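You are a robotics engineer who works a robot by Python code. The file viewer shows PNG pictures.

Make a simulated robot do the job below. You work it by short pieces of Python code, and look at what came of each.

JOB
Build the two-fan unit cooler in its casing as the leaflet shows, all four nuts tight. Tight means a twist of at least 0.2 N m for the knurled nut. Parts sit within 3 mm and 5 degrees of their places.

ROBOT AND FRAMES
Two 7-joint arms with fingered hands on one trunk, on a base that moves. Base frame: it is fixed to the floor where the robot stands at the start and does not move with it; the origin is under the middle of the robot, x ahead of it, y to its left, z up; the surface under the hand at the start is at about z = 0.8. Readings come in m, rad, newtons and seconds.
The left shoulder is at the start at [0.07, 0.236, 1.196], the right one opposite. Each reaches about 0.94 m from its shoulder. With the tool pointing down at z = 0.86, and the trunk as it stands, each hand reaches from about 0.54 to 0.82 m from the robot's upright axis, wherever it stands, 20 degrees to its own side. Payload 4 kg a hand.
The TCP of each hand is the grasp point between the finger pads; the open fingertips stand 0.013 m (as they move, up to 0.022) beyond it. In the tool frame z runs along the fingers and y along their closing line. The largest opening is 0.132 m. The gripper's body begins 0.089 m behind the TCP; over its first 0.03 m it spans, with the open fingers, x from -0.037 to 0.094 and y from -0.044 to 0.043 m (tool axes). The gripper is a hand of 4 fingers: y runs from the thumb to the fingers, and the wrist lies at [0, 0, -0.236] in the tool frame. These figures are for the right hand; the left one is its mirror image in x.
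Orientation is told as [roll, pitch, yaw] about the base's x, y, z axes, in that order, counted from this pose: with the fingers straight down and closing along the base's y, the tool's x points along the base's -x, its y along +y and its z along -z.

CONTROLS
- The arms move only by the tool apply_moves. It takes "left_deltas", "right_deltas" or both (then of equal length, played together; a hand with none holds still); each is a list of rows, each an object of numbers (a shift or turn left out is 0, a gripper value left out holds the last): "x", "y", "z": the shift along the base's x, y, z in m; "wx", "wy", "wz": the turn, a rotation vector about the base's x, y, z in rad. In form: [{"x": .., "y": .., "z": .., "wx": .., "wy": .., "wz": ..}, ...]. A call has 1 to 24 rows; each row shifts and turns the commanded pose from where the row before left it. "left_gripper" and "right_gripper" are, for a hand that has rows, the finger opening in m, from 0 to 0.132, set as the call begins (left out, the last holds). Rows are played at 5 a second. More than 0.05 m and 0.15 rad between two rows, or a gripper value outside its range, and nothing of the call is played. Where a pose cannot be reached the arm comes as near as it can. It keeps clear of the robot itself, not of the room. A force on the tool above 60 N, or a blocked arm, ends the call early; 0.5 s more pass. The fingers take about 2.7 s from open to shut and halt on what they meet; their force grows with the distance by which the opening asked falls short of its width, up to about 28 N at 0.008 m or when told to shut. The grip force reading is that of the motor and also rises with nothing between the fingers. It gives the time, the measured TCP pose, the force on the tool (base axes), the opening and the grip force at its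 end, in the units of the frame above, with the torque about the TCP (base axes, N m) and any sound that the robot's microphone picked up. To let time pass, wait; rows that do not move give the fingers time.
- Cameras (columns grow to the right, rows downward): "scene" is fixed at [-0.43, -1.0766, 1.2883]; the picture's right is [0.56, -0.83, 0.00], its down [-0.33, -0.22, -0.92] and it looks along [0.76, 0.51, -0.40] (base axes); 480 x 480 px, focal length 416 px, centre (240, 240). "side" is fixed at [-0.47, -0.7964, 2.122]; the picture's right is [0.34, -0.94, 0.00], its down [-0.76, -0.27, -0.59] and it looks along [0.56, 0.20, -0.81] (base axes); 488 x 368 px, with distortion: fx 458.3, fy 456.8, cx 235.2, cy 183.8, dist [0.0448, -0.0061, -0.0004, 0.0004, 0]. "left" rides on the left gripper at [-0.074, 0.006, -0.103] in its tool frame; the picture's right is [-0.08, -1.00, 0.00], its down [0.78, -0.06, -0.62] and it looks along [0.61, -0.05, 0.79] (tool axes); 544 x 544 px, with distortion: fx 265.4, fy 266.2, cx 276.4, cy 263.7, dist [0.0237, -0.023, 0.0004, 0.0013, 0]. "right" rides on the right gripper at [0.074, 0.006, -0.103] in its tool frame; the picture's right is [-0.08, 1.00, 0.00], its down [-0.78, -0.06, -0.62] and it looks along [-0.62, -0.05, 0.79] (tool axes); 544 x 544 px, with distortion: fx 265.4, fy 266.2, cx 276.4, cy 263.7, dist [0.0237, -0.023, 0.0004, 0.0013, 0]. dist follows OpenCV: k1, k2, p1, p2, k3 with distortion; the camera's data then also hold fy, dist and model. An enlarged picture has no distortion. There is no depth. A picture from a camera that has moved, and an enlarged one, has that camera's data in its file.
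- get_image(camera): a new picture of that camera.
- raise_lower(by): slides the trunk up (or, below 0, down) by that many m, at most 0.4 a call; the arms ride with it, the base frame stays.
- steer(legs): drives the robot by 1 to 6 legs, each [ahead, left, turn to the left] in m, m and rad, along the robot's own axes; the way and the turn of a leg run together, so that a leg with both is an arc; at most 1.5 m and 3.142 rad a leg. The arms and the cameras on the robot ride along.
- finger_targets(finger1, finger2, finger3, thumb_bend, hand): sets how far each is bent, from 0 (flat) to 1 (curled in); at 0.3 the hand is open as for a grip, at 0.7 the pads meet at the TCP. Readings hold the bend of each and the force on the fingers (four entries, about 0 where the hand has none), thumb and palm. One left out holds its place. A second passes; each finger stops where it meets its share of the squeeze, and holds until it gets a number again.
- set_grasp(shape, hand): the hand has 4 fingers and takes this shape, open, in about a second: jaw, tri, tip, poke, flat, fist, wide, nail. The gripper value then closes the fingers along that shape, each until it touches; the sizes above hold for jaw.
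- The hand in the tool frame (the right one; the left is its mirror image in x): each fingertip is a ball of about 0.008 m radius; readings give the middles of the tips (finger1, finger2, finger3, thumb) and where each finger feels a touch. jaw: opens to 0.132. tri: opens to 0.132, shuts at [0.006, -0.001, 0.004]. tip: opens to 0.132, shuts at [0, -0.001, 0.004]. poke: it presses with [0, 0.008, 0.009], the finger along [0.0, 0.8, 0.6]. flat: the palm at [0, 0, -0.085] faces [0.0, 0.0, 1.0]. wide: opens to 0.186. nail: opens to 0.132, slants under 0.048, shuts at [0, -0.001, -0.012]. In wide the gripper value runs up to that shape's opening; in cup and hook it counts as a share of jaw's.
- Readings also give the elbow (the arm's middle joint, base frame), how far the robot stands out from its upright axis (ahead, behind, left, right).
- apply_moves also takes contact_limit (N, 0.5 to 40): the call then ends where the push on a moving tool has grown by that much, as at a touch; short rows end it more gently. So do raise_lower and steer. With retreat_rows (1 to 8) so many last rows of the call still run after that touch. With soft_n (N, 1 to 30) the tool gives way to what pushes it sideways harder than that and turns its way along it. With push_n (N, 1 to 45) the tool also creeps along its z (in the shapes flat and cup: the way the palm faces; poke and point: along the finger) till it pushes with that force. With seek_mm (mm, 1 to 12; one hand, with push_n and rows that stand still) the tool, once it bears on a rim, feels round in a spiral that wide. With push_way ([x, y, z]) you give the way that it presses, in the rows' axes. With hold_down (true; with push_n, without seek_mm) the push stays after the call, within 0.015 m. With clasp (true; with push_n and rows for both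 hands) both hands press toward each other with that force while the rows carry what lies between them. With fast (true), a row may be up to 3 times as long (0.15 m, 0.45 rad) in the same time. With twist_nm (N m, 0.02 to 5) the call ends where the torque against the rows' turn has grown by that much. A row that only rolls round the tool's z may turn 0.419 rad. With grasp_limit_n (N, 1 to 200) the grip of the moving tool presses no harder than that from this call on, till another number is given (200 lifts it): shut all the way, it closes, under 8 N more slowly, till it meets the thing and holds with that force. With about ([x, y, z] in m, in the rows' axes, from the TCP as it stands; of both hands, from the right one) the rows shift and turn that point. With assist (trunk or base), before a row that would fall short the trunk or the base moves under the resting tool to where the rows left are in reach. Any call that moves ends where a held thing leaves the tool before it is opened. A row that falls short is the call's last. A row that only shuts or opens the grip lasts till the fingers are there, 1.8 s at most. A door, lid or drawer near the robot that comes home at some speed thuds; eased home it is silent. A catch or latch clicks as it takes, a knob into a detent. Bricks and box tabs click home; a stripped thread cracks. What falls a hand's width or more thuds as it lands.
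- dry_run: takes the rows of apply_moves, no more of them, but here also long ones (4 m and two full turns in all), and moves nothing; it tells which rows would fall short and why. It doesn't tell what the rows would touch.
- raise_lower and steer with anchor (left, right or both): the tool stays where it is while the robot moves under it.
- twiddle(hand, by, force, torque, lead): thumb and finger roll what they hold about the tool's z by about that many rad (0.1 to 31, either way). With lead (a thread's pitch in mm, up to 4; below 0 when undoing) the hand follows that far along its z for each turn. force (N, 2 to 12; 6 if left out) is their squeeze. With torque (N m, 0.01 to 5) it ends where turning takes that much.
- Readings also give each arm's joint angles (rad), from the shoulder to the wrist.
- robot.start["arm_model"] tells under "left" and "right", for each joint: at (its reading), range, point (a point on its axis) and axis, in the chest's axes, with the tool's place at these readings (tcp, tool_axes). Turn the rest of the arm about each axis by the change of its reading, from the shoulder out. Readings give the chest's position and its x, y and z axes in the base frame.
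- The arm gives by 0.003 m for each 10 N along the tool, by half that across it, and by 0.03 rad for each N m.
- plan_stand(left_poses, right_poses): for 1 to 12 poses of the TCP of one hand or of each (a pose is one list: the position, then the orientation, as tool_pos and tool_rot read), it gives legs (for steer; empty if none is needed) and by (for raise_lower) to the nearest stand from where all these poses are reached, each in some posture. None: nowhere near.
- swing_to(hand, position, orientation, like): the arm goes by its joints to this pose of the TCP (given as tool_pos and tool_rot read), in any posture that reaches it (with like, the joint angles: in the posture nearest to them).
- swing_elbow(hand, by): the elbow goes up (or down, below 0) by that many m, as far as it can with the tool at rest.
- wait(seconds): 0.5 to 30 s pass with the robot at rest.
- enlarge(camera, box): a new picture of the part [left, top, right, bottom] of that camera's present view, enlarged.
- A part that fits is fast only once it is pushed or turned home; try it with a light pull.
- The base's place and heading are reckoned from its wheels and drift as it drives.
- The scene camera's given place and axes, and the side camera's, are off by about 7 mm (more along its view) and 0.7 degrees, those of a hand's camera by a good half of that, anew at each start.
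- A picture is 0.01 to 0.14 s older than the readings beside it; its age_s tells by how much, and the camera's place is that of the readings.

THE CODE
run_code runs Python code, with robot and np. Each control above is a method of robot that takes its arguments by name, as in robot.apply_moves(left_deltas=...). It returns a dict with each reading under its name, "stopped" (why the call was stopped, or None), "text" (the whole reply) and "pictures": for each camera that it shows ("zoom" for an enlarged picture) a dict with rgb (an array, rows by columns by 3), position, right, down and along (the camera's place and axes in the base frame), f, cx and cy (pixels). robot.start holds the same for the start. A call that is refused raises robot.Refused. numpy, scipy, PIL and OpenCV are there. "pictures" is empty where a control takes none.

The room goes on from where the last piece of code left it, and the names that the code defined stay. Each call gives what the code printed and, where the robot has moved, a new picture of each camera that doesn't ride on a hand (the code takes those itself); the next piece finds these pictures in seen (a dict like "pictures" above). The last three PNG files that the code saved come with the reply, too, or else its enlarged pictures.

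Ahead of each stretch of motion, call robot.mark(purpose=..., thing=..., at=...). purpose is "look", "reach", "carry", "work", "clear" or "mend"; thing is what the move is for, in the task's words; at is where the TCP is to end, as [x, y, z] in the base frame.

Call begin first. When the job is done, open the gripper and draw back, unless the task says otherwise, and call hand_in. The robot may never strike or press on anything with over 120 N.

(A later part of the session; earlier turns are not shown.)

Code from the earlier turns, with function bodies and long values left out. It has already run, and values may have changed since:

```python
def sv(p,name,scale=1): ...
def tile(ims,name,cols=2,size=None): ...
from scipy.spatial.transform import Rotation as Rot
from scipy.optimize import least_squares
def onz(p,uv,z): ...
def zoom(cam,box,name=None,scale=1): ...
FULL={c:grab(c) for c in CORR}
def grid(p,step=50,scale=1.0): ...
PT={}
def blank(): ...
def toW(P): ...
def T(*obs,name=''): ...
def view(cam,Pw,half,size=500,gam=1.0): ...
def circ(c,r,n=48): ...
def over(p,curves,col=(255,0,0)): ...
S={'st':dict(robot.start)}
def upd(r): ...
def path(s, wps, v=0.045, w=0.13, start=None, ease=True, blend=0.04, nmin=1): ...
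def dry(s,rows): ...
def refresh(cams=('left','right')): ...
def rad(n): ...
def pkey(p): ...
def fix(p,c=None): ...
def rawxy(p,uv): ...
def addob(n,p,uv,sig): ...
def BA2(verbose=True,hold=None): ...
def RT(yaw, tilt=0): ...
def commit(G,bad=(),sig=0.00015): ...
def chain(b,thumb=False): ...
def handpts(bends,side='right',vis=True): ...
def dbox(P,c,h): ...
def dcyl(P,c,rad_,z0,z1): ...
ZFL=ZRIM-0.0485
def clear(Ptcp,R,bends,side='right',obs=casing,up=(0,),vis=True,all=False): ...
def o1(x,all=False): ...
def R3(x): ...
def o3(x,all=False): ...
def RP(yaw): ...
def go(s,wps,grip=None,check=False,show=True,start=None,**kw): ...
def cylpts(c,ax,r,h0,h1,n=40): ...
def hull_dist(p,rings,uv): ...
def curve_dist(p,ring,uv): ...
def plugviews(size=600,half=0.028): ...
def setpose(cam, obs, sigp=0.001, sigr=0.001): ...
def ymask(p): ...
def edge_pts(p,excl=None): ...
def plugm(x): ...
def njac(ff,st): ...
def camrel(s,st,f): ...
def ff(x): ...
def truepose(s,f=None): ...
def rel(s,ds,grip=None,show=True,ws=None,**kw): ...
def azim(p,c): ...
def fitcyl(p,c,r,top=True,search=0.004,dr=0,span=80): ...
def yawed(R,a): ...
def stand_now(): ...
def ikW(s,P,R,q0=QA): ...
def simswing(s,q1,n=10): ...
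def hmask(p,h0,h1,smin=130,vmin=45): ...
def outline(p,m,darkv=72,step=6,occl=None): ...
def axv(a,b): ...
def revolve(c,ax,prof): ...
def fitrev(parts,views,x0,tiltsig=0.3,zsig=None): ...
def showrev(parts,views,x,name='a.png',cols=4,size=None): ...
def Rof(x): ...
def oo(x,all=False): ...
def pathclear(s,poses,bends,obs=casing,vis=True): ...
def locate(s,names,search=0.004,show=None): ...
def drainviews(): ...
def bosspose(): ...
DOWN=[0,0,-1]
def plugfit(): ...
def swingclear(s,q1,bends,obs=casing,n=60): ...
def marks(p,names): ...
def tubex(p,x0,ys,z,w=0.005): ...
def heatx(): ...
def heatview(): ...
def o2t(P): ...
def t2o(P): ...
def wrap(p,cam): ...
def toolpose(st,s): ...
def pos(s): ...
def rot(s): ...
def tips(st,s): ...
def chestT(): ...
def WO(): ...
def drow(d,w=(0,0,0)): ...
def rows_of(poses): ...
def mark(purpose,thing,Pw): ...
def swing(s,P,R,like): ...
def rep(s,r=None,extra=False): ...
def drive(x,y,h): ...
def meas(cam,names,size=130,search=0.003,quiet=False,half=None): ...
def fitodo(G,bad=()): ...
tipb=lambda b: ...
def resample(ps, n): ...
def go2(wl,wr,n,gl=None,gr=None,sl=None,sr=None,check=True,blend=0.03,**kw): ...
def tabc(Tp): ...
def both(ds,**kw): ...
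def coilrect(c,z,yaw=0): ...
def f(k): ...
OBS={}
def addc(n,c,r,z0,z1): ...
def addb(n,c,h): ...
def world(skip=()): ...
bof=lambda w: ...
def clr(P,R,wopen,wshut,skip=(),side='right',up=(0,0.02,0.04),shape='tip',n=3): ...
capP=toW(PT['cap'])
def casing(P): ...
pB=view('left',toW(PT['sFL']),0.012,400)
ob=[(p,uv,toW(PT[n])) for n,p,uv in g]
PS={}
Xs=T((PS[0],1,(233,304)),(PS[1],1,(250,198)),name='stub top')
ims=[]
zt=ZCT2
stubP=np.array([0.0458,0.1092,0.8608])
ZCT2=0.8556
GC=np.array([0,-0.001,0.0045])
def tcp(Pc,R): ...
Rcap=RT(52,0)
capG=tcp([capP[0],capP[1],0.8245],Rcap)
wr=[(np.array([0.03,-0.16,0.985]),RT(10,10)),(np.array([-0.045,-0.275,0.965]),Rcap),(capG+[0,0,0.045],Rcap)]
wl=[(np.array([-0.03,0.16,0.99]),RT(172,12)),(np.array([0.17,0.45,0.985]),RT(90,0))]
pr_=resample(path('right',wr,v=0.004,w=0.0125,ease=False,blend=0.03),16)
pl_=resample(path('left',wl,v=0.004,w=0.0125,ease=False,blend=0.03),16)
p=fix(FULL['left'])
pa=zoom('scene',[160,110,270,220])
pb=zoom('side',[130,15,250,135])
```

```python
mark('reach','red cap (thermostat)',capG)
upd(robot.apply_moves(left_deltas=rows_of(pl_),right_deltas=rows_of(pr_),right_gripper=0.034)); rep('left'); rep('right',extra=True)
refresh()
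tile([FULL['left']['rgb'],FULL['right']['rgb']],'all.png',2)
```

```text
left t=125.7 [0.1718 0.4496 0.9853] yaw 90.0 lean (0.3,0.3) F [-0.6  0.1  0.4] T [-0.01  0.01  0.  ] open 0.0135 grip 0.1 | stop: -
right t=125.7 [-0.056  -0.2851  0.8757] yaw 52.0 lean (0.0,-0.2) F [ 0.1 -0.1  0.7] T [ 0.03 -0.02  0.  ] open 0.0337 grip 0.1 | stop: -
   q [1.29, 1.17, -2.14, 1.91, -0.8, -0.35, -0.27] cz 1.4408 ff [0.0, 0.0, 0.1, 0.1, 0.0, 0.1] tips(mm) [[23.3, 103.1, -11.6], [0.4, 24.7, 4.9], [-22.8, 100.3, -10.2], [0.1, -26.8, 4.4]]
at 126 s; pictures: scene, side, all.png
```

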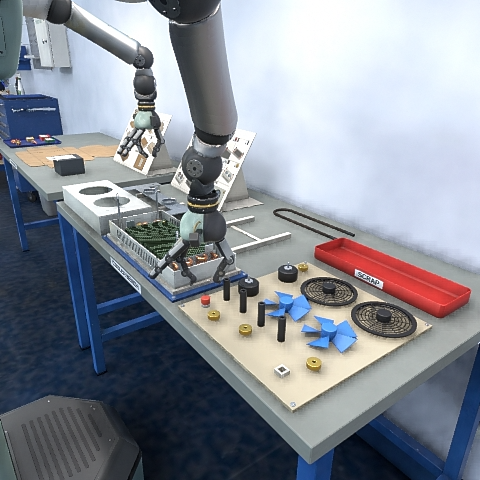

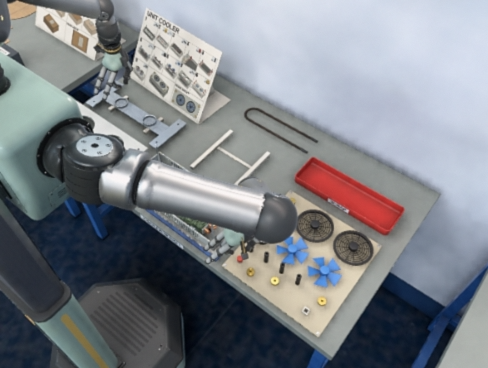

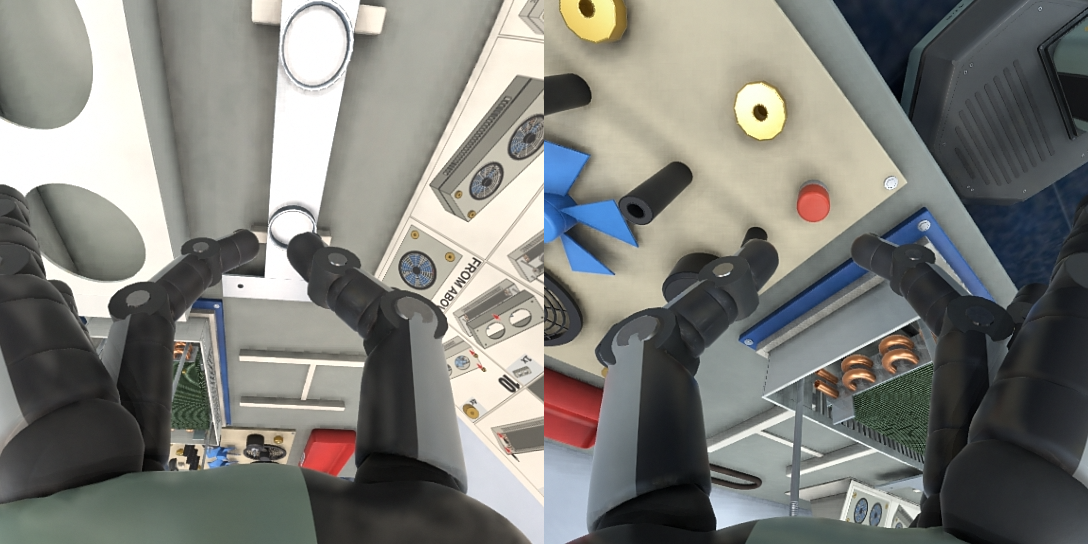

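```python
Pt,Rt=locate('right',['nut1','nut2','bNL','jNR','sp2','jFR'],search=0.004,show='l1.png')
p=view('right',capP-[0,0,0.008],0.02,500); sv(over(p,[circ(np.r_[capP[:2],z],r) for z,r in ((0.8105,0.010),(0.8288,0.010))]),'c.png')
print(np.degrees(Rot.from_matrix(Rt@Rcap.T).as_rotvec()))
```

```text
right nut1 [1.  0.3]; nut2 [0.9 0.3]; bNL [0.8 0.2]; jNR [0.9 0.2]; sp2 [ 0.7 -0.1]; jFR [0.9 0.2]
true [-0.0558 -0.2833  0.8754] read [-0.056  -0.2851  0.8757] res [-0.   -0.24 -0.05 -0.04 -0.09  0.04  0.01  0.01  0.2   0.23 -0.04 -0.01]
[0.1845 0.1012 0.0585]
at 126 s; pictures: l1.png, c.png
```

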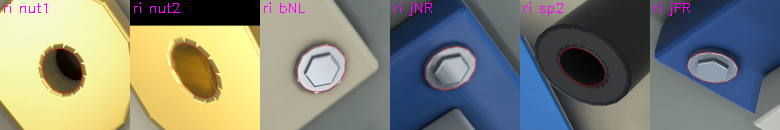

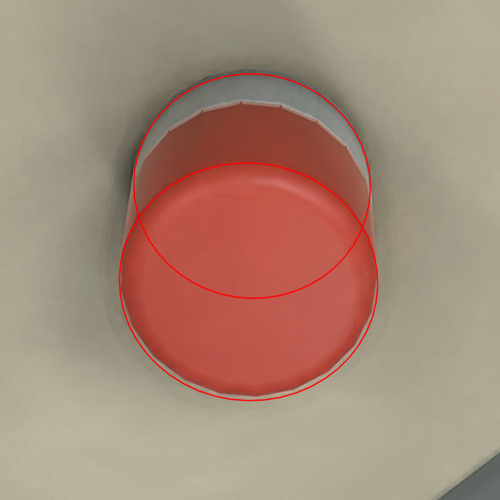

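```python
go('right',[(capG,Rcap)],start=(Pt,Rt),grip=0.028,v=0.015)
rel('right',[(0,0,0)],grip=0.0,grasp_limit_n=20); rep('right',extra=True)
refresh(('right',))
tile([view('right',capP-[0,0,0.008],0.025,500)['rgb'],view('scene',capP-[0,0,0.004],0.025,500)['rgb']],'c.png',2)
```

```text
right t=127.2 [-0.0585 -0.2863  0.8291] yaw 52.0 lean (0.2,-0.1) F [-0.3 -0.3  0. ] T [-0.01 -0.    0.  ] open 0.0274 grip 0.0 | stop: -
right t=128.5 [-0.0584 -0.2863  0.8294] yaw 52.0 lean (0.0,-0.2) F [0.5 0.2 0.1] T [ 0.03 -0.03 -0.01] open 0.0154 grip 19.3 | stop: -
right t=128.5 [-0.0584 -0.2863  0.8294] yaw 52.0 lean (0.0,-0.2) F [0.5 0.2 0.1] T [ 0.03 -0.03 -0.01] open 0.0154 grip 19.3 | stop: -
   q [1.19, 1.08, -2.16, 1.77, -0.66, -0.34, -0.31] cz 1.4449 ff [0.0, 19.5, 0.0, 0.0, 19.3, 0.0] tips(mm) [[22.3, 93.5, -4.8], [0.2, 15.0, 5.3], [-22.9, 95.8, -6.1], [0.1, -15.4, 3.0]]
   meanF [0.2 0.  0.1]   touch [None, [0.0, 11.0, 5.0], None, [1.1, -9.1, 2.6]]
at 128 s; pictures: scene, side, c.png
```

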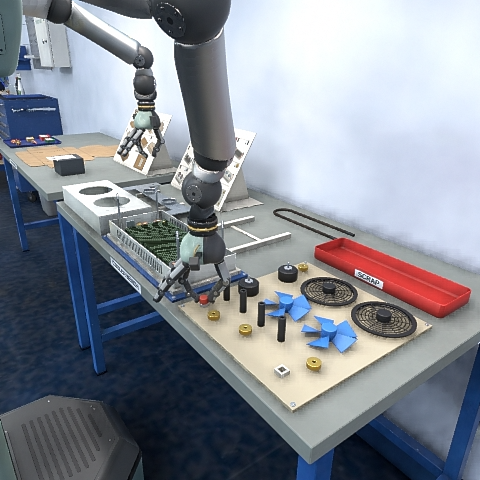

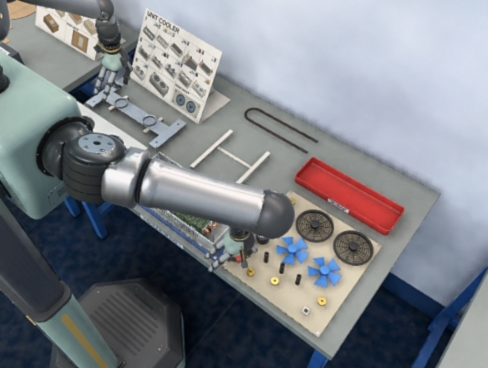

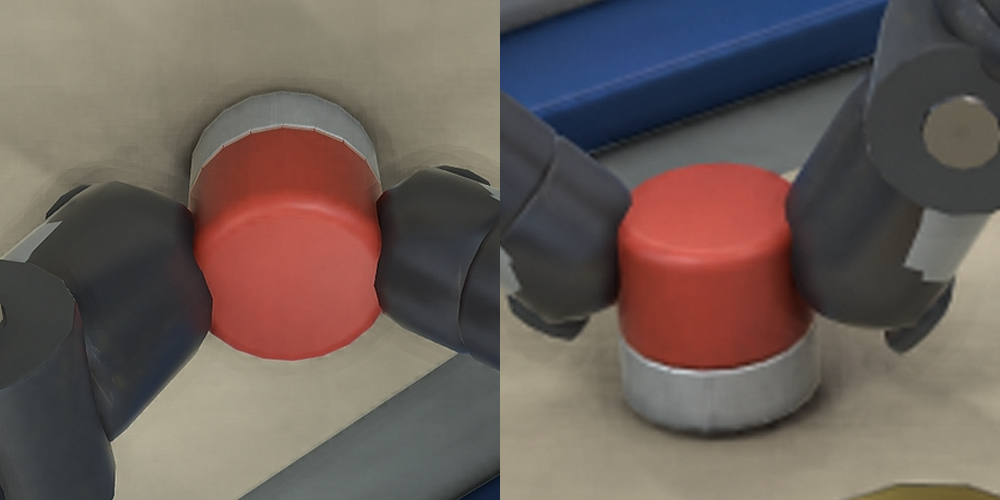

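```python
Pt,Rt=locate('right',['nut1','bNL','jNR','jFR'],search=0.004); blank()
Rst=RT(37,0); stG=tcp([stubP[0],stubP[1],ZCT2+0.014],Rst)
wr=[(Pt+[0,0,0.10],Rcap),(np.array([-0.04,-0.24,0.985]),RT(50)),(np.array([0.0,-0.09,0.985]),RT(45)),(stG+[0,-0.005,0.06],Rst),(stG+[0,0,0.016],Rst)]
ps=path('right',wr,start=(Pt,Rt),v=0.04,blend=0.03); print(len(ps))
del OBS['cap']
print(pathclear('right',ps,[0.08,0.655,0.08,0.655],obs=world(('board',))), pathclear('right',ps[3:],[0.08,0.655,0.08,0.655],obs=world(('board',))))
print(dry('right',rows_of(ps)))
```

```text
right nut1 [-0.9 -0.3]; bNL [-1.  -0.7]; jNR [-0.9 -0.8]; jFR [-1.7 -1. ]
true [-0.0585 -0.2844  0.8289] read [-0.0584 -0.2863  0.8294] res [-0.01 -0.12 -0.11  0.09  0.01  0.01  0.09  0.03]
17
(0.0128, 'sp1', 63, array([-0.0585, -0.2844,  0.8353])) (0.0177, 'studFL', 41, array([0.0452, 0.11  , 0.8901]))
every row is in reach
at 128 s; pictures: scene, side, z.png
```

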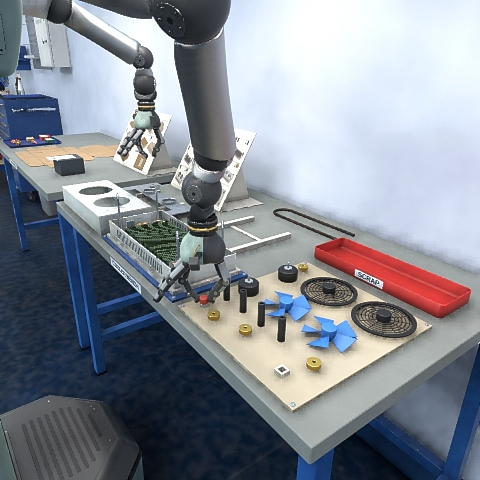

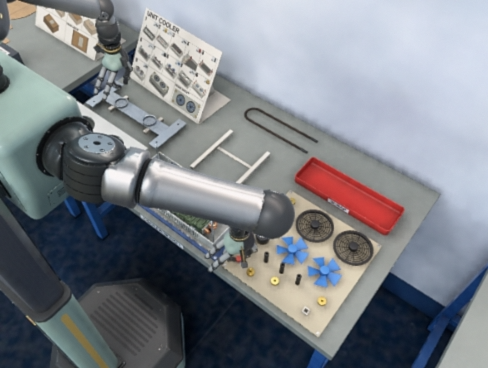

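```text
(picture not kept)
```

```python
mark('carry','red cap (thermostat)',stG)
upd(robot.apply_moves(right_deltas=rows_of(ps))); rep('right',extra=True)
refresh(('right','left'))
c0=stubP+[0,0,0.012]
tile([FULL['right']['rgb'],view('right',c0,0.025,544)['rgb'],view('scene',c0,0.025,544)['rgb'],view('side',c0,0.025,544)['rgb']],'c.png',2)
```

```text
right t=132.7 [0.048  0.112  0.8902] yaw 37.1 lean (-0.1,0.2) F [0.1 0.7 0.4] T [-0.01 -0.01  0.03] open 0.0153 grip 20.0 | stop: -
   q [1.25, 0.08, -1.91, 1.37, -1.15, -0.24, 0.66] cz 1.4431 ff [0.0, 18.3, 0.0, 0.0, 18.4, 0.0] tips(mm) [[23.4, 76.9, 3.8], [0.2, 15.0, 5.3], [-22.9, 78.3, 3.0], [0.1, -15.4, 3.0]]
   touch [None, [0.3, 10.7, 5.6], None, [1.0, -9.1, 2.6]]
at 133 s; pictures: scene, side, c.png
```

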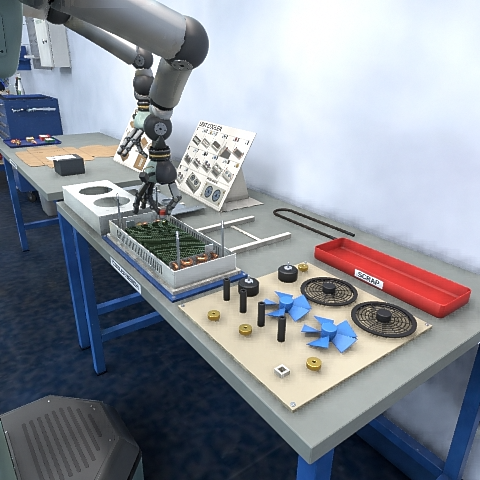

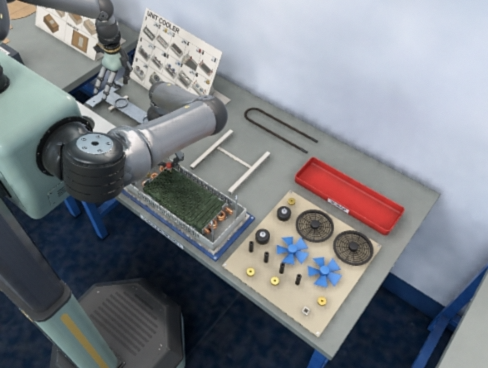

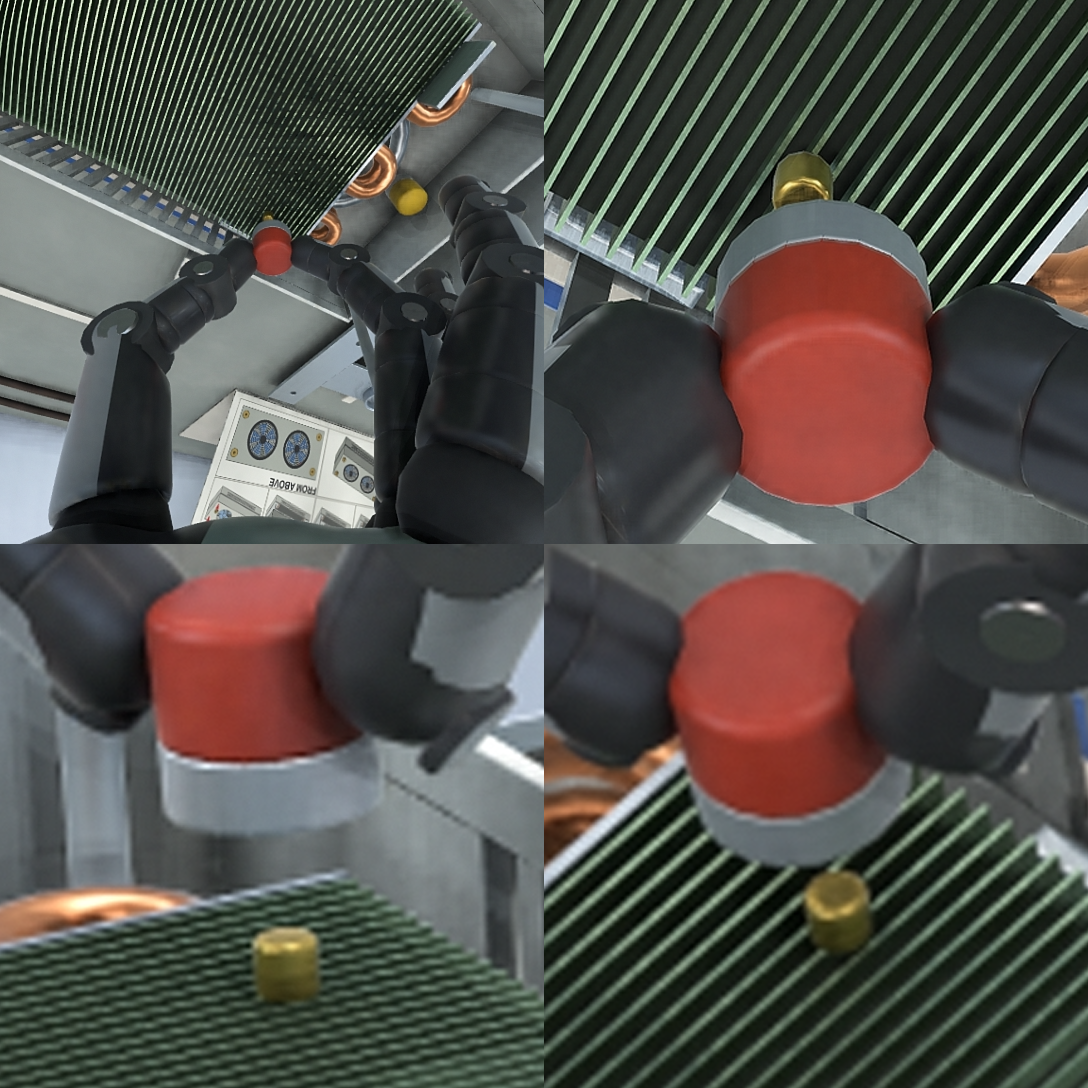

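```python
def axis_of(k): 
    a=np.array([k[3],k[4],1.0]); return a/np.linalg.norm(a)
def ring(k,h,r,n=180):
    a=axis_of(k); u=np.cross([0,1,0],a); u/=np.linalg.norm(u); v=np.cross(a,u); t=np.linspace(0,2*np.pi,n+1)
    return k[:3]+a*h+r*(np.outer(np.cos(t),u)+np.outer(np.sin(t),v))
def rayW(p,uv):
    b=fix(p); d=b['along']+b['right']*(uv[0]-b['cx'])/b['f']+b['down']*(uv[1]-b['cy'])/b['f']; d=np.array(d)/np.linalg.norm(d)
    o=toW(b['position']); return o,toW(np.array(b['position'])+d)-o
def resid(k,o,d,kind,h,r):
    a=axis_of(k)
    if kind=='s':
        n=np.cross(d,a); n/=np.linalg.norm(n); return abs((o-k[:3])@n)-r
    C=ring(k,h,r); w=C-o; w=w-np.outer(w@d,d); A=w[:-1]; B=w[1:]-A; t=np.clip(-(A*B).sum(1)/(B*B).sum(1),0,1); q=A+B*t[:,None]; i=np.linalg.norm(q,axis=1).argmin()
    return np.linalg.norm(q[i])*np.sign(np.cross(B[i],q[i])@d)
def fitclicks(obs,k0,sig=(0.01,0.01,0.01,0.2,0.2),quiet=False):
    D=[(rayW(p,uv),kind,h,r) for p,uvs,kind,h,r in obs for uv in uvs]; k0=np.array(k0,float)
    f=lambda k:np.r_[[resid(k,o,d,kind,h,r)/0.0002 for (o,d),kind,h,r in D],(k-k0)/np.array(sig)]
    s=least_squares(f,k0,x_scale=[0.001]*3+[0.03]*2,loss='soft_l1',f_scale=2); cov=np.linalg.inv(s.jac.T@s.jac)
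    if not quiet: print('base',s.x[:3],'tilt deg',np.round(np.degrees(s.x[3:]),1),'sd',np.round(np.sqrt(np.diag(cov))*[1000,1000,1000,57,57],2),'res mm',np.round(s.fun[:-5]*0.2,1))
    return s.x
pr=view('right',c0,0.025,544); psn=view('scene',c0,0.025,544); psd=view('side',c0,0.025,544)
Pt,Rt=locate('right',['brNR','brFR'],search=0.004,show='l1.png')
st_=np.r_[stubP,0,0]
tile([over(p,[ring(st_,0,0.0022),ring(st_,-0.0008,0.003),ring(st_,-0.0052,0.003)]) for p in (pr,psn,psd)],'c.png',3)
```

```text
right brNR [-0.4 -2.3]; brFR [-0.3 -0.7]
true [0.0468 0.111  0.8909] read [0.048  0.112  0.8902] res [ 0.32  0.31 -0.29 -0.3 ]
at 133 s; pictures: l1.png, c.png
```

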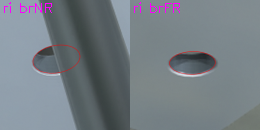

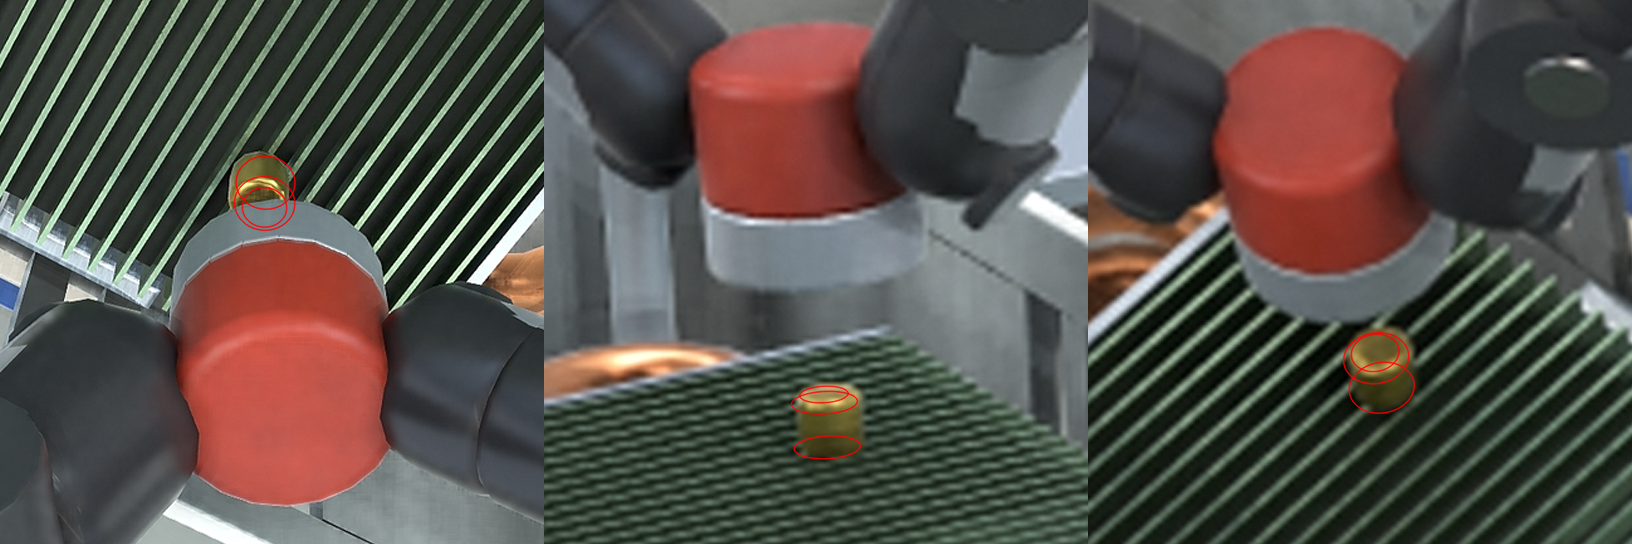

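```python
stubP=np.array([0.0461,0.1089,0.8610])
obs=[(pr,[(280,199),(235,206),(200,228),(330,209),(365,236)],'c',0,0.010),(pr,[(171,300),(387,300)],'s',0,0.010),(pr,[(280,238),(232,247),(325,246),(365,277),(195,280)],'c',0.006,0.010),(pr,[(280,505),(230,494),(335,493)],'c',0.019,0.0097),
(psn,[(256,290),(200,285),(165,268),(320,282),(372,256)],'c',0,0.010),(psn,[(236,218),(185,214),(310,210)],'c',0.006,0.010),(psn,[(148,100),(160,220),(381,230)],'s',0,0.010),
(psd,[(252,321),(200,313),(165,285),(310,306),(355,265)],'c',0,0.010),(psd,[(230,273),(175,259),(290,258)],'c',0.006,0.010),(psd,[(128,160),(145,240)],'s',0,0.010),(psd,[(230,28),(170,48),(290,41)],'c',0.019,0.0097)]
kc=fitclicks(obs,[0.046,0.11,0.872,0,0])
tile([over(p,[ring(kc,0,0.01),ring(kc,0.006,0.01),ring(kc,0.019,0.0097)]) for p in (pr,psn,psd)],'c.png',3)
```

```text
base [0.047  0.1115 0.8734] tilt deg [1.5 5.6] sd [0.13 0.15 0.22 0.84 1.33] res mm [-0.3 -0.4 -0.2 -0.3 -0.1 -0.2 -0.  -0.2 -0.3 -0.1  0.5  0.3  0.6  0.6  0.7 -0.6 -0.4  0.1 -0.5  0.3  0.1  0.1  0.3 -0.1 -0.2  0.1  0.5  0.5  0.5  0.5  0.6
  0.9  0.7  1.2 -0.2  0.1 -0.1  0.1  0.3]
at 133 s; pictures: c.png
```

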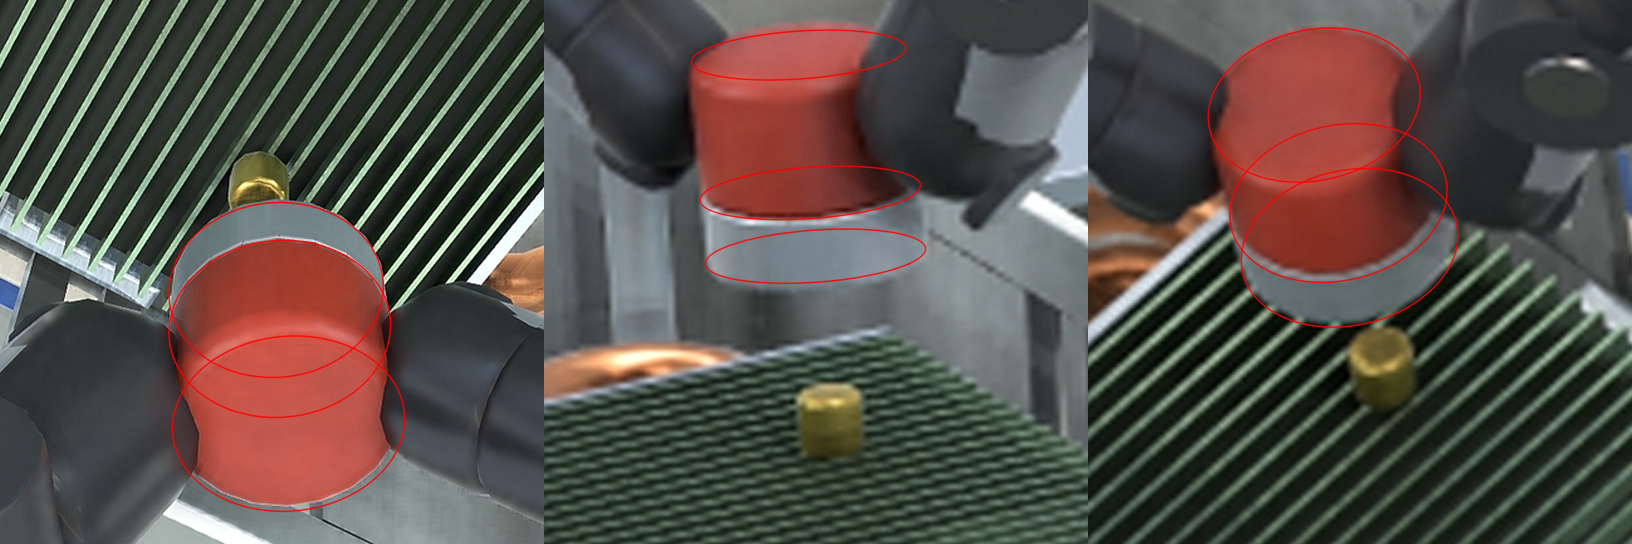

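```python
def fitclicks(obs,k0,sig=(0.01,0.01,0.01,0.2,0.2),so=0.0004,quiet=False):
    pics=[]; 
    for o_ in obs:
        if not any(o_[0] is q for q in pics): pics.append(o_[0])
    D=[(rayW(p,uv),kind,h,r,[i for i,q in enumerate(pics) if q is p][0]) for p,uvs,kind,h,r in obs for uv in uvs]; k0=np.array(k0,float); n=len(pics)
    def f(x):
        k=x[:5]; of=x[5:].reshape(n,3)
        return np.r_[[resid(k,o+of[i],d,kind,h,r)/0.00015 for (o,d),kind,h,r,i in D],(k-k0)/np.array(sig),x[5:]/so]
    s=least_squares(f,np.r_[k0,np.zeros(3*n)],x_scale=[0.001]*3+[0.03]*2+[0.0005]*(3*n),loss='soft_l1',f_scale=2); cov=np.linalg.inv(s.jac.T@s.jac)
    if not quiet: print('base',s.x[:3],'tilt deg',np.round(np.degrees(s.x[3:5]),1),'sd',np.round(np.sqrt(np.diag(cov))[:5]*[1000,1000,1000,57,57],2),'\n off',np.round(s.x[5:]*1000,1),'res mm',np.round(s.fun[:len(D)]*0.15,1))
    return s.x[:5]
kc=fitclicks(obs,[0.046,0.11,0.872,0,0])
print(toW(fix(psn)['position']),toW(fix(psd)['position']))
```

```text
base [0.0476 0.1121 0.8723] tilt deg [2.3 8. ] sd [0.32 0.43 0.45 0.68 0.98] 
 off [ 0.1  0.5  0.6  0.1 -0.2 -0.4 -0.2 -0.3 -0.2] res mm [-0.  -0.1  0.  -0.  -0.  -0.2  0.  -0.1 -0.2  0.2  0.7  0.3 -0.1  0.   0.2 -0.6 -0.2  0.1 -0.4  0.6  0.1  0.3  0.3  0.  -0.1 -0.1 -0.   0.1  0.2 -0.   0.3
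  0.2  0.2  0.4 -0.2  0.3  0.5  0.6  0.8]
[-0.454  -0.9448  1.2873] [-0.5894 -0.6996  2.1291]
at 133 s; pictures: none, as the robot has not moved
```

```python
obs2=[(p,uv,k,{0.006:0.007,0.019:0.0195}.get(h,h),{0.0097:0.0095}.get(r,r)) for p,uv,k,h,r in obs]
kc=fitclicks(obs2,[0.046,0.11,0.872,0,0])
tile([over(p,[ring(kc,0,0.01),ring(kc,0.007,0.01),ring(kc,0.0195,0.0095)]) for p in (pr,psn,psd)],'c.png',3)
```

```text
base [0.0476 0.1125 0.873 ] tilt deg [-1.4  1.3] sd [0.32 0.42 0.44 0.54 0.8 ] 
 off [ 0.2  0.5  0.5 -0.  -0.1 -0.2 -0.2 -0.3 -0.2] res mm [-0.  -0.1 -0.1 -0.1 -0.1  0.  -0.   0.  -0.   0.1  0.4  0.5 -0.   0.1  0.1 -0.   0.   0.  -0.   0.4 -0.  -0.2  0.  -0.1 -0.1 -0.   0.1  0.   0.2  0.1  0.1
  0.2  0.   0.5 -0.2  0.1  0.5  0.5  0.5]
at 133 s; pictures: c.png
```

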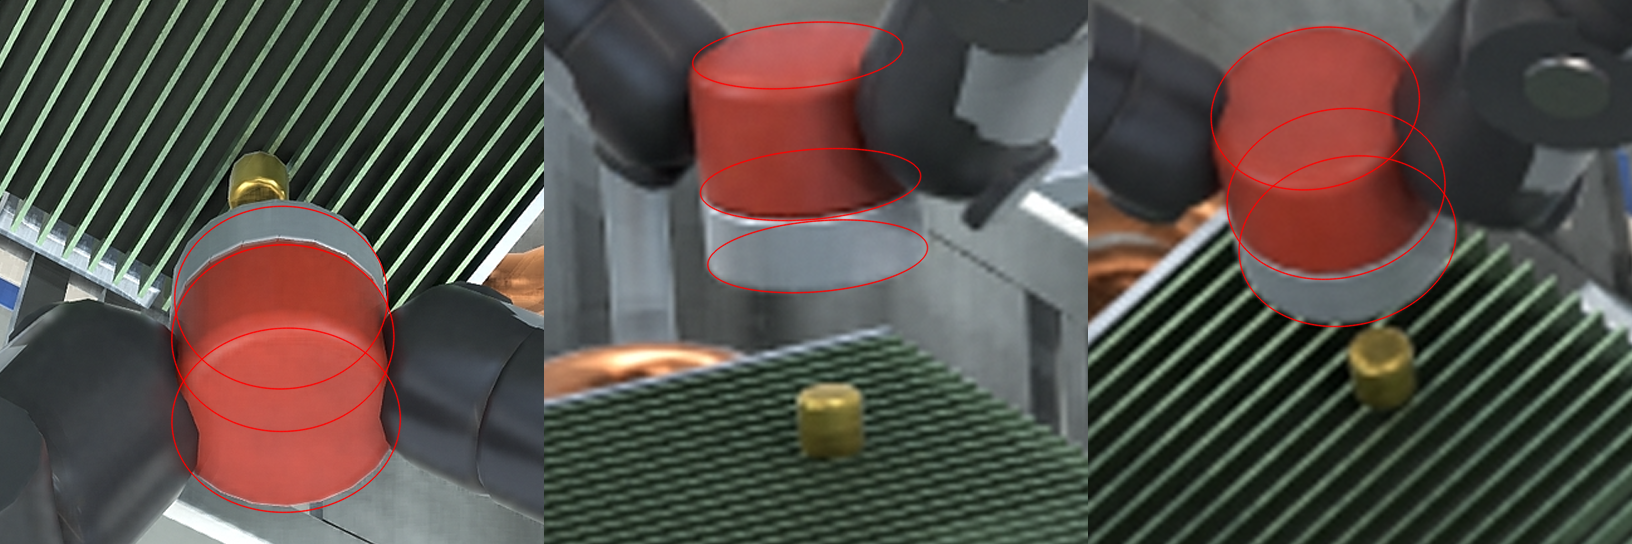

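```python
d=np.array([-0.0013+0.0004,-0.0031-0.0004,0]); w_=np.array([0.023,0.024,0])
rel('right',[d*0.5+[0,0,-0.003],d*0.5+[0,0,-0.003],(0,0,-0.002),(0,0,-0.0015)]+[(0,0,-0.001)]*7,ws=[w_/2,w_/2]+[(0,0,0)]*9,contact_limit=4)
rep('right',extra=True)
refresh(('right',))
c0=stubP+[0,0,0.004]
pr=view('right',c0,0.025,544); psn=view('scene',c0,0.025,544); psd=view('side',c0,0.025,544)
kt=np.r_[stubP[:2],ZCT2,0,0]
tile([over(p,[ring(kt,0,0.01),ring(kt,0.007,0.01)]) for p in (pr,psn,psd)],'c.png',3)
```

```text
right t=134.9 [0.0456 0.1049 0.8779] yaw 37.0 lean (1.6,-1.1) F [1.2 1.4 1.9] T [-0.01 -0.    0.02] open 0.0147 grip 19.8 | stop: stopped in row 9 (right hand): the force on the tool changed by as much as was asked; the commanded pose now l
right t=134.9 [0.0456 0.1049 0.8779] yaw 37.0 lean (1.6,-1.1) F [1.2 1.4 1.9] T [-0.01 -0.    0.02] open 0.0147 grip 19.8 | stop: stopped in row 9 (right hand): the force on the tool changed by as much as was asked; the commanded pose now l
   q [1.23, 0.09, -1.91, 1.34, -1.12, -0.22, 0.62] cz 1.443 ff [0.0, 18.5, 0.0, 0.0, 18.8, 0.0] tips(mm) [[23.4, 76.9, 3.8], [0.2, 15.0, 5.3], [-22.9, 76.6, 2.7], [0.3, -16.4, 2.7]]
   touch [None, [0.0, 10.2, 4.6], None, [0.8, -9.0, 4.1]]
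at 135 s; pictures: scene, side, c.png
```

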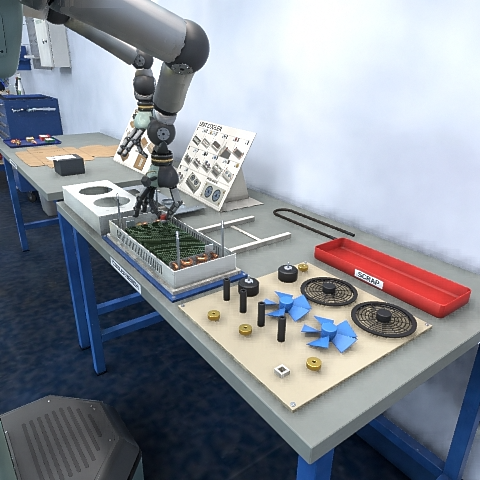

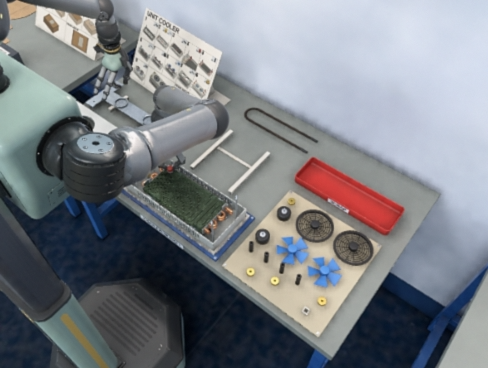

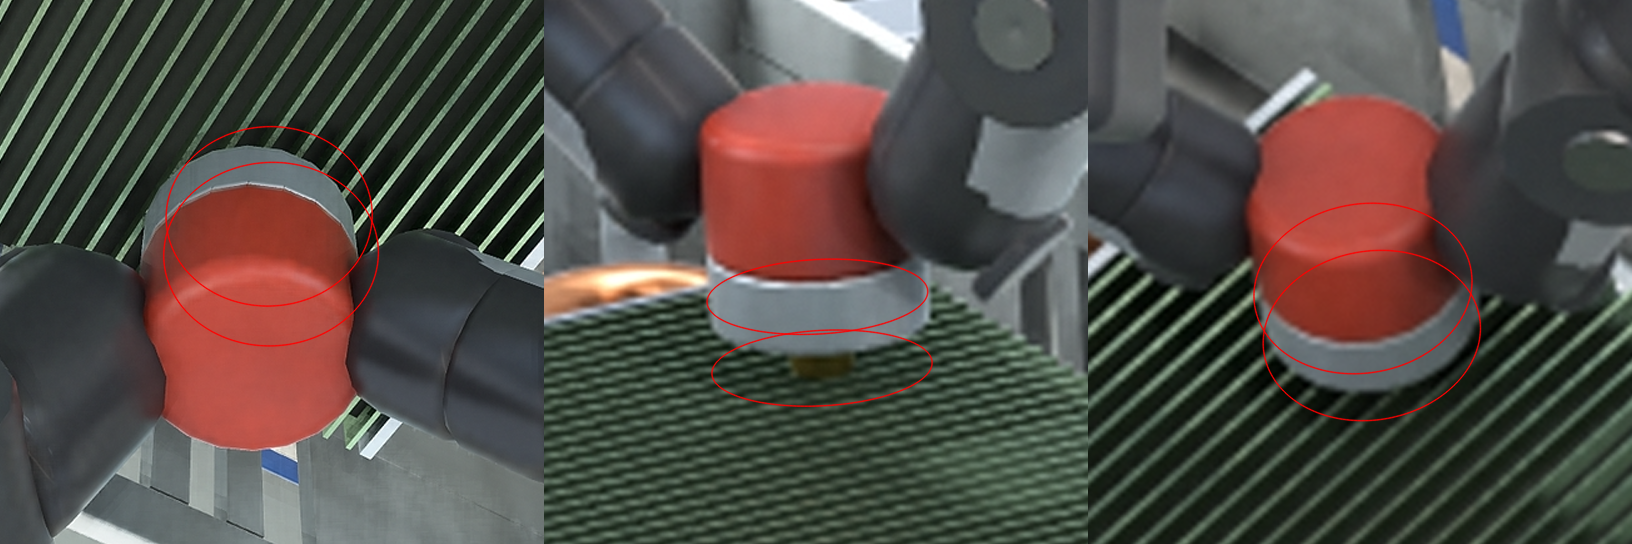

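```python
mark('work','red cap (thermostat): press home',stG)
rel('right',[(0,0,0)]*5,push_n=16,push_way=DOWN,seek_mm=1.5); rep('right',extra=True)
refresh(('right',))
pr=view('right',c0,0.025,544); psn=view('scene',c0,0.025,544); psd=view('side',c0,0.025,544)
tile([over(p,[ring(kt,0,0.01),ring(kt,0.007,0.01)]) for p in (pr,psn,psd)],'c.png',3)
print(S['last']['text'][:600])
```

```text
right t=139.2 [0.0478 0.1047 0.8724] yaw 37.0 lean (1.6,-0.9) F [-1.7 -0.7  3. ] T [-0.02  0.02 -0.03] open 0.0146 grip 20.0 | stop: stopped in row 5 (right hand): it sank and bears again, or is held from two sides; the commanded pose is now t
   more: {'the right tool went since the first touch': [0.0022, 0.0006, -0.005], 'heard': 'snap'}
right t=139.2 [0.0478 0.1047 0.8724] yaw 37.0 lean (1.6,-0.9) F [-1.7 -0.7  3. ] T [-0.02  0.02 -0.03] open 0.0146 grip 20.0 | stop: stopped in row 5 (right hand): it sank and bears again, or is held from two sides; the commanded pose is now t
   q [1.22, 0.08, -1.91, 1.31, -1.12, -0.22, 0.6] cz 1.4428 ff [0.0, 20.3, 0.1, 0.0, 19.7, 0.0] tips(mm) [[23.4, 76.9, 3.8], [0.0, 15.0, 4.2], [-22.9, 76.6, 2.7], [0.3, -14.6, 3.3]]
   meanF [-0.5 -0.2  5.5]   touch [None, [0.1, 9.8, 4.7], None, [-0.6, -9.2, 4.6]]
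   more: {'the right tool went since the first touch': [0.0022, 0.0006, -0.005], 'heard': 'snap'}
time: 139.2
left_tool_pos: [0.6222, 0.0325, 0.9832]
left_tool_rot: [0.006, 0.007, 1.233]
left_ft_force: [0.2, 1.3, 0.4]
left_mean force: [-0.03, -0.02, 0.09]
left_torque: [0.02, -0.03, 0.02]
left_opening: 0.0135
left_gripper_force: 0.0
left_shape: tip
left_bend: [0.02, 0.66, 0.01, 0.65]
left_finger forces: [0.1, 0.1, 0.0, 0.1, 0.1, 0.0]
left_fingertips: [[-0.0241, 0.1018, -0.0127], [-0.0004, 0.0134, 0.0048], [0.023, 0.103, -0.0118], [0.0002, -0.0153, 0.0028]]
left_joint angles: [1.639, 0.717, -2.204, 1.335, -1.004, 0.187, -0.927]
left_elbow: [0.4271, 0.1911, 1.444]
right_tool_pos: [0.3911, -0.
at 139 s; pictures: scene, side, c.png
```

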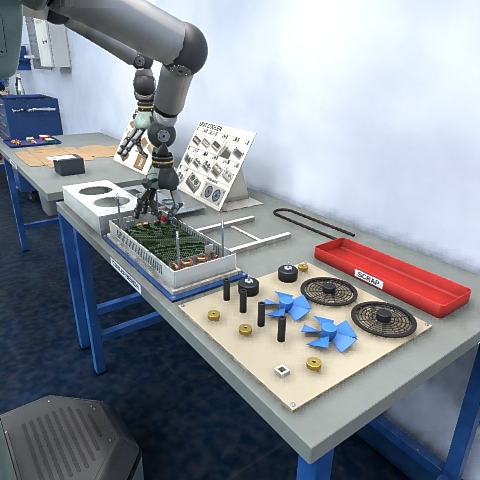

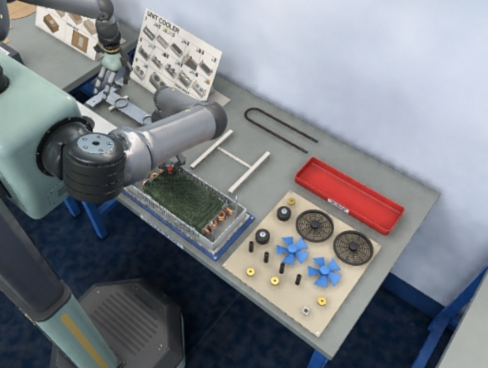

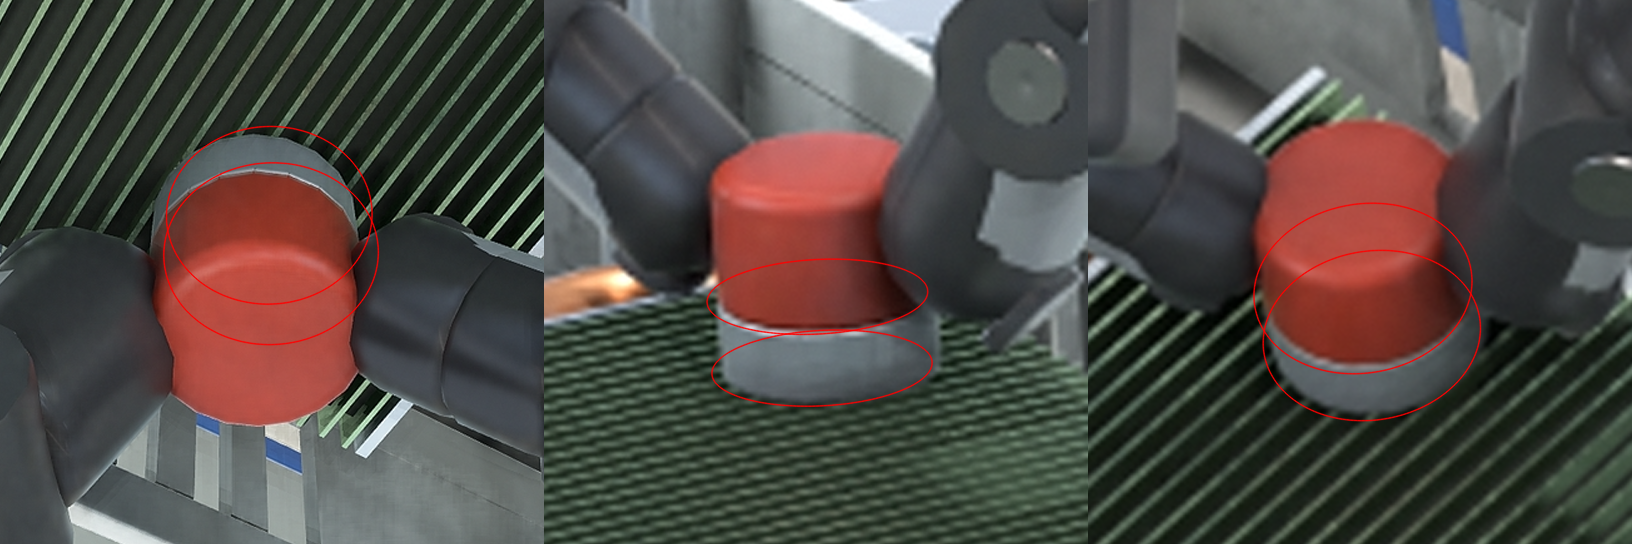

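```python
rel('right',[(-0.0003,0,0.001),(-0.0003,0,0.001),(0,0,0.0005),(0,0,0),(0,0,0),(0,0,0)]); rep('right',extra=True)
psn=view('scene',c0,0.025,544); psd=view('side',c0,0.025,544)
tile([over(p,[ring(kt,0,0.01),ring(kt,0.007,0.01),coilrect((0,0),ZCT2)]) for p in (psn,psd)],'c.png',3)
```

```text
right t=140.5 [0.0464 0.1078 0.8739] yaw 37.0 lean (1.5,-1.0) F [ 0.6  0.1 -1.2] T [-0.02 -0.02  0.02] open 0.0144 grip 19.4 | stop: -
right t=140.5 [0.0464 0.1078 0.8739] yaw 37.0 lean (1.5,-1.0) F [ 0.6  0.1 -1.2] T [-0.02 -0.02  0.02] open 0.0144 grip 19.4 | stop: -
   q [1.22, 0.09, -1.91, 1.32, -1.12, -0.23, 0.61] cz 1.443 ff [0.0, 18.6, 0.0, 0.1, 18.5, 0.0] tips(mm) [[23.4, 76.9, 3.8], [0.5, 14.4, 5.8], [-22.9, 76.6, 2.7], [0.0, -15.8, 2.8]]
   meanF [ 0.3 -0.2 -2.1]   touch [None, [1.2, 10.2, 4.7], None, [1.4, -9.4, 3.4]]
at 141 s; pictures: scene, side, c.png
```

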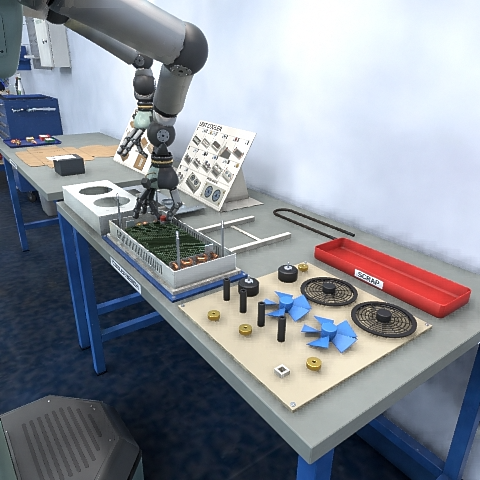

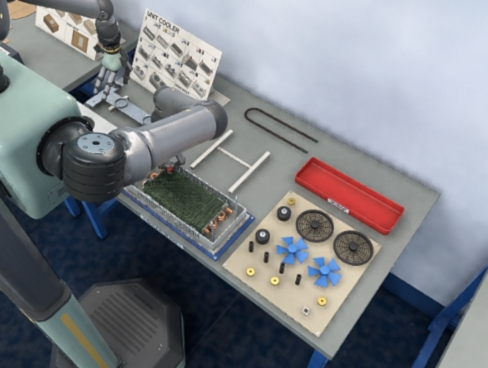

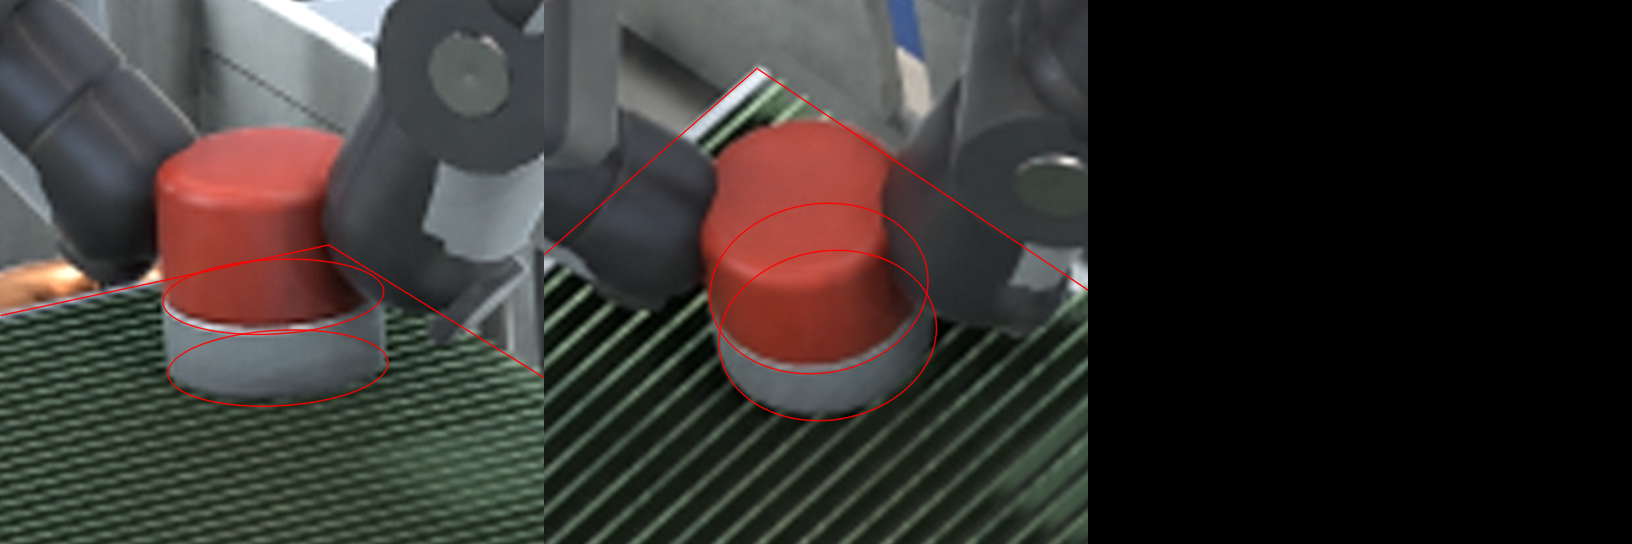

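```python
addc('capF',stubP,0.010,ZCT2,0.876); addc('plug',(0,0.1826),0.011,ZFL,0.8385)
STUD={'FL':(0.06,0.178),'NL':(-0.06,0.178),'FR':(0.06,-0.178),'NR':(-0.06,-0.178)}
for n in STUD: print(n,toW(PT['s'+n]))
print('pick')
for i in range(1,5):
    c=toW(PT['sp%d'%i]); o=[]
    for yaw in range(-60,151,15):
        R_=RT(yaw); v=clr(tcp([c[0],c[1],0.854],R_),R_,0.026,0.010,tuple('sp%d'%j for j in range(1,i+1)),n=1)[0]; o.append('%d:%.0f'%(yaw,v[1]))
    print(i,' '.join(o))
print('place: lowest tip-centre z with 2.5 mm clearance')
for n,c in STUD.items():
    o=[]
    for yaw in range(-60,151,15):
        R_=RT(yaw); best=None
        for z in np.arange(0.890,0.858,-0.001):
            v=clr(tcp([c[0],c[1],z],R_),R_,0.018,0.010,('stud'+n,'sp1','sp2','sp3','sp4'),n=1,up=(0,0.03,0.06))[0]
            if v[1]<2.5: break
            best=z
        o.append('%d:%s%s'%(yaw,'%.0f'%((best-0.8)*1000) if best else '-',v[0][:5]))
    print(n,' '.join(o))
```

```text
FL [0.0599 0.1779 0.947 ]
NL [-0.0599  0.1781  0.947 ]
FR [ 0.0599 -0.1781  0.947 ]
NR [-0.0599 -0.1779  0.947 ]
pick
1 -60:11 -45:-0 -30:3 -15:-0 0:4 15:-0 30:3 45:-0 60:12 75:13 90:12 105:14 120:16 135:20 150:10
2 -60:-7 -45:10 -30:-7 -15:9 0:13 15:15 30:20 45:19 60:18 75:19 90:21 105:24 120:23 135:22 150:10
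3 -60:13 -45:13 -30:13 -15:15 0:13 15:15 30:20 45:19 60:16 75:13 90:12 105:12 120:13 135:14 150:10
4 -60:13 -45:13 -30:13 -15:13 0:14 15:23 30:21 45:19 60:18 75:19 90:21 105:24 120:29 135:32 150:23
place: lowest tip-centre z with 2.5 mm clearance
FL -60:73wallF -45:73wallL -30:74wallL -15:75lid 0:75lid 15:75lid 30:75lid 45:75lid 60:74wallF 75:75wallF 90:75wallF 105:75wallF 120:74wallF 135:74wallL 150:85capF
NL -60:74wallN -45:75lid -30:75lid -15:75lid 0:75lid 15:75lid 30:75lid 45:75lid 60:73wallN 75:74wallN 90:74wallN 105:74wallN 120:73wallN 135:74wallL 150:75wallL
FR -60:73wallF -45:74wallR -30:75wallR -15:76wallR 0:76wallR 15:76wallR 30:75wallR 45:74wallR 60:74wallF 75:75wallF 90:75wallF 105:75wallF 120:74wallF 135:73wallR 150:74wallR
NR -60:74wallN -45:74wallR -30:75wallR -15:76wallR 0:76wallR 15:76wallR 30:75wallR 45:74wallR 60:73wallN 75:74wallN 90:74wallN 105:74wallN 120:73wallN 135:73wallR 150:74wallR
at 141 s; pictures: none, as the robot has not moved
```

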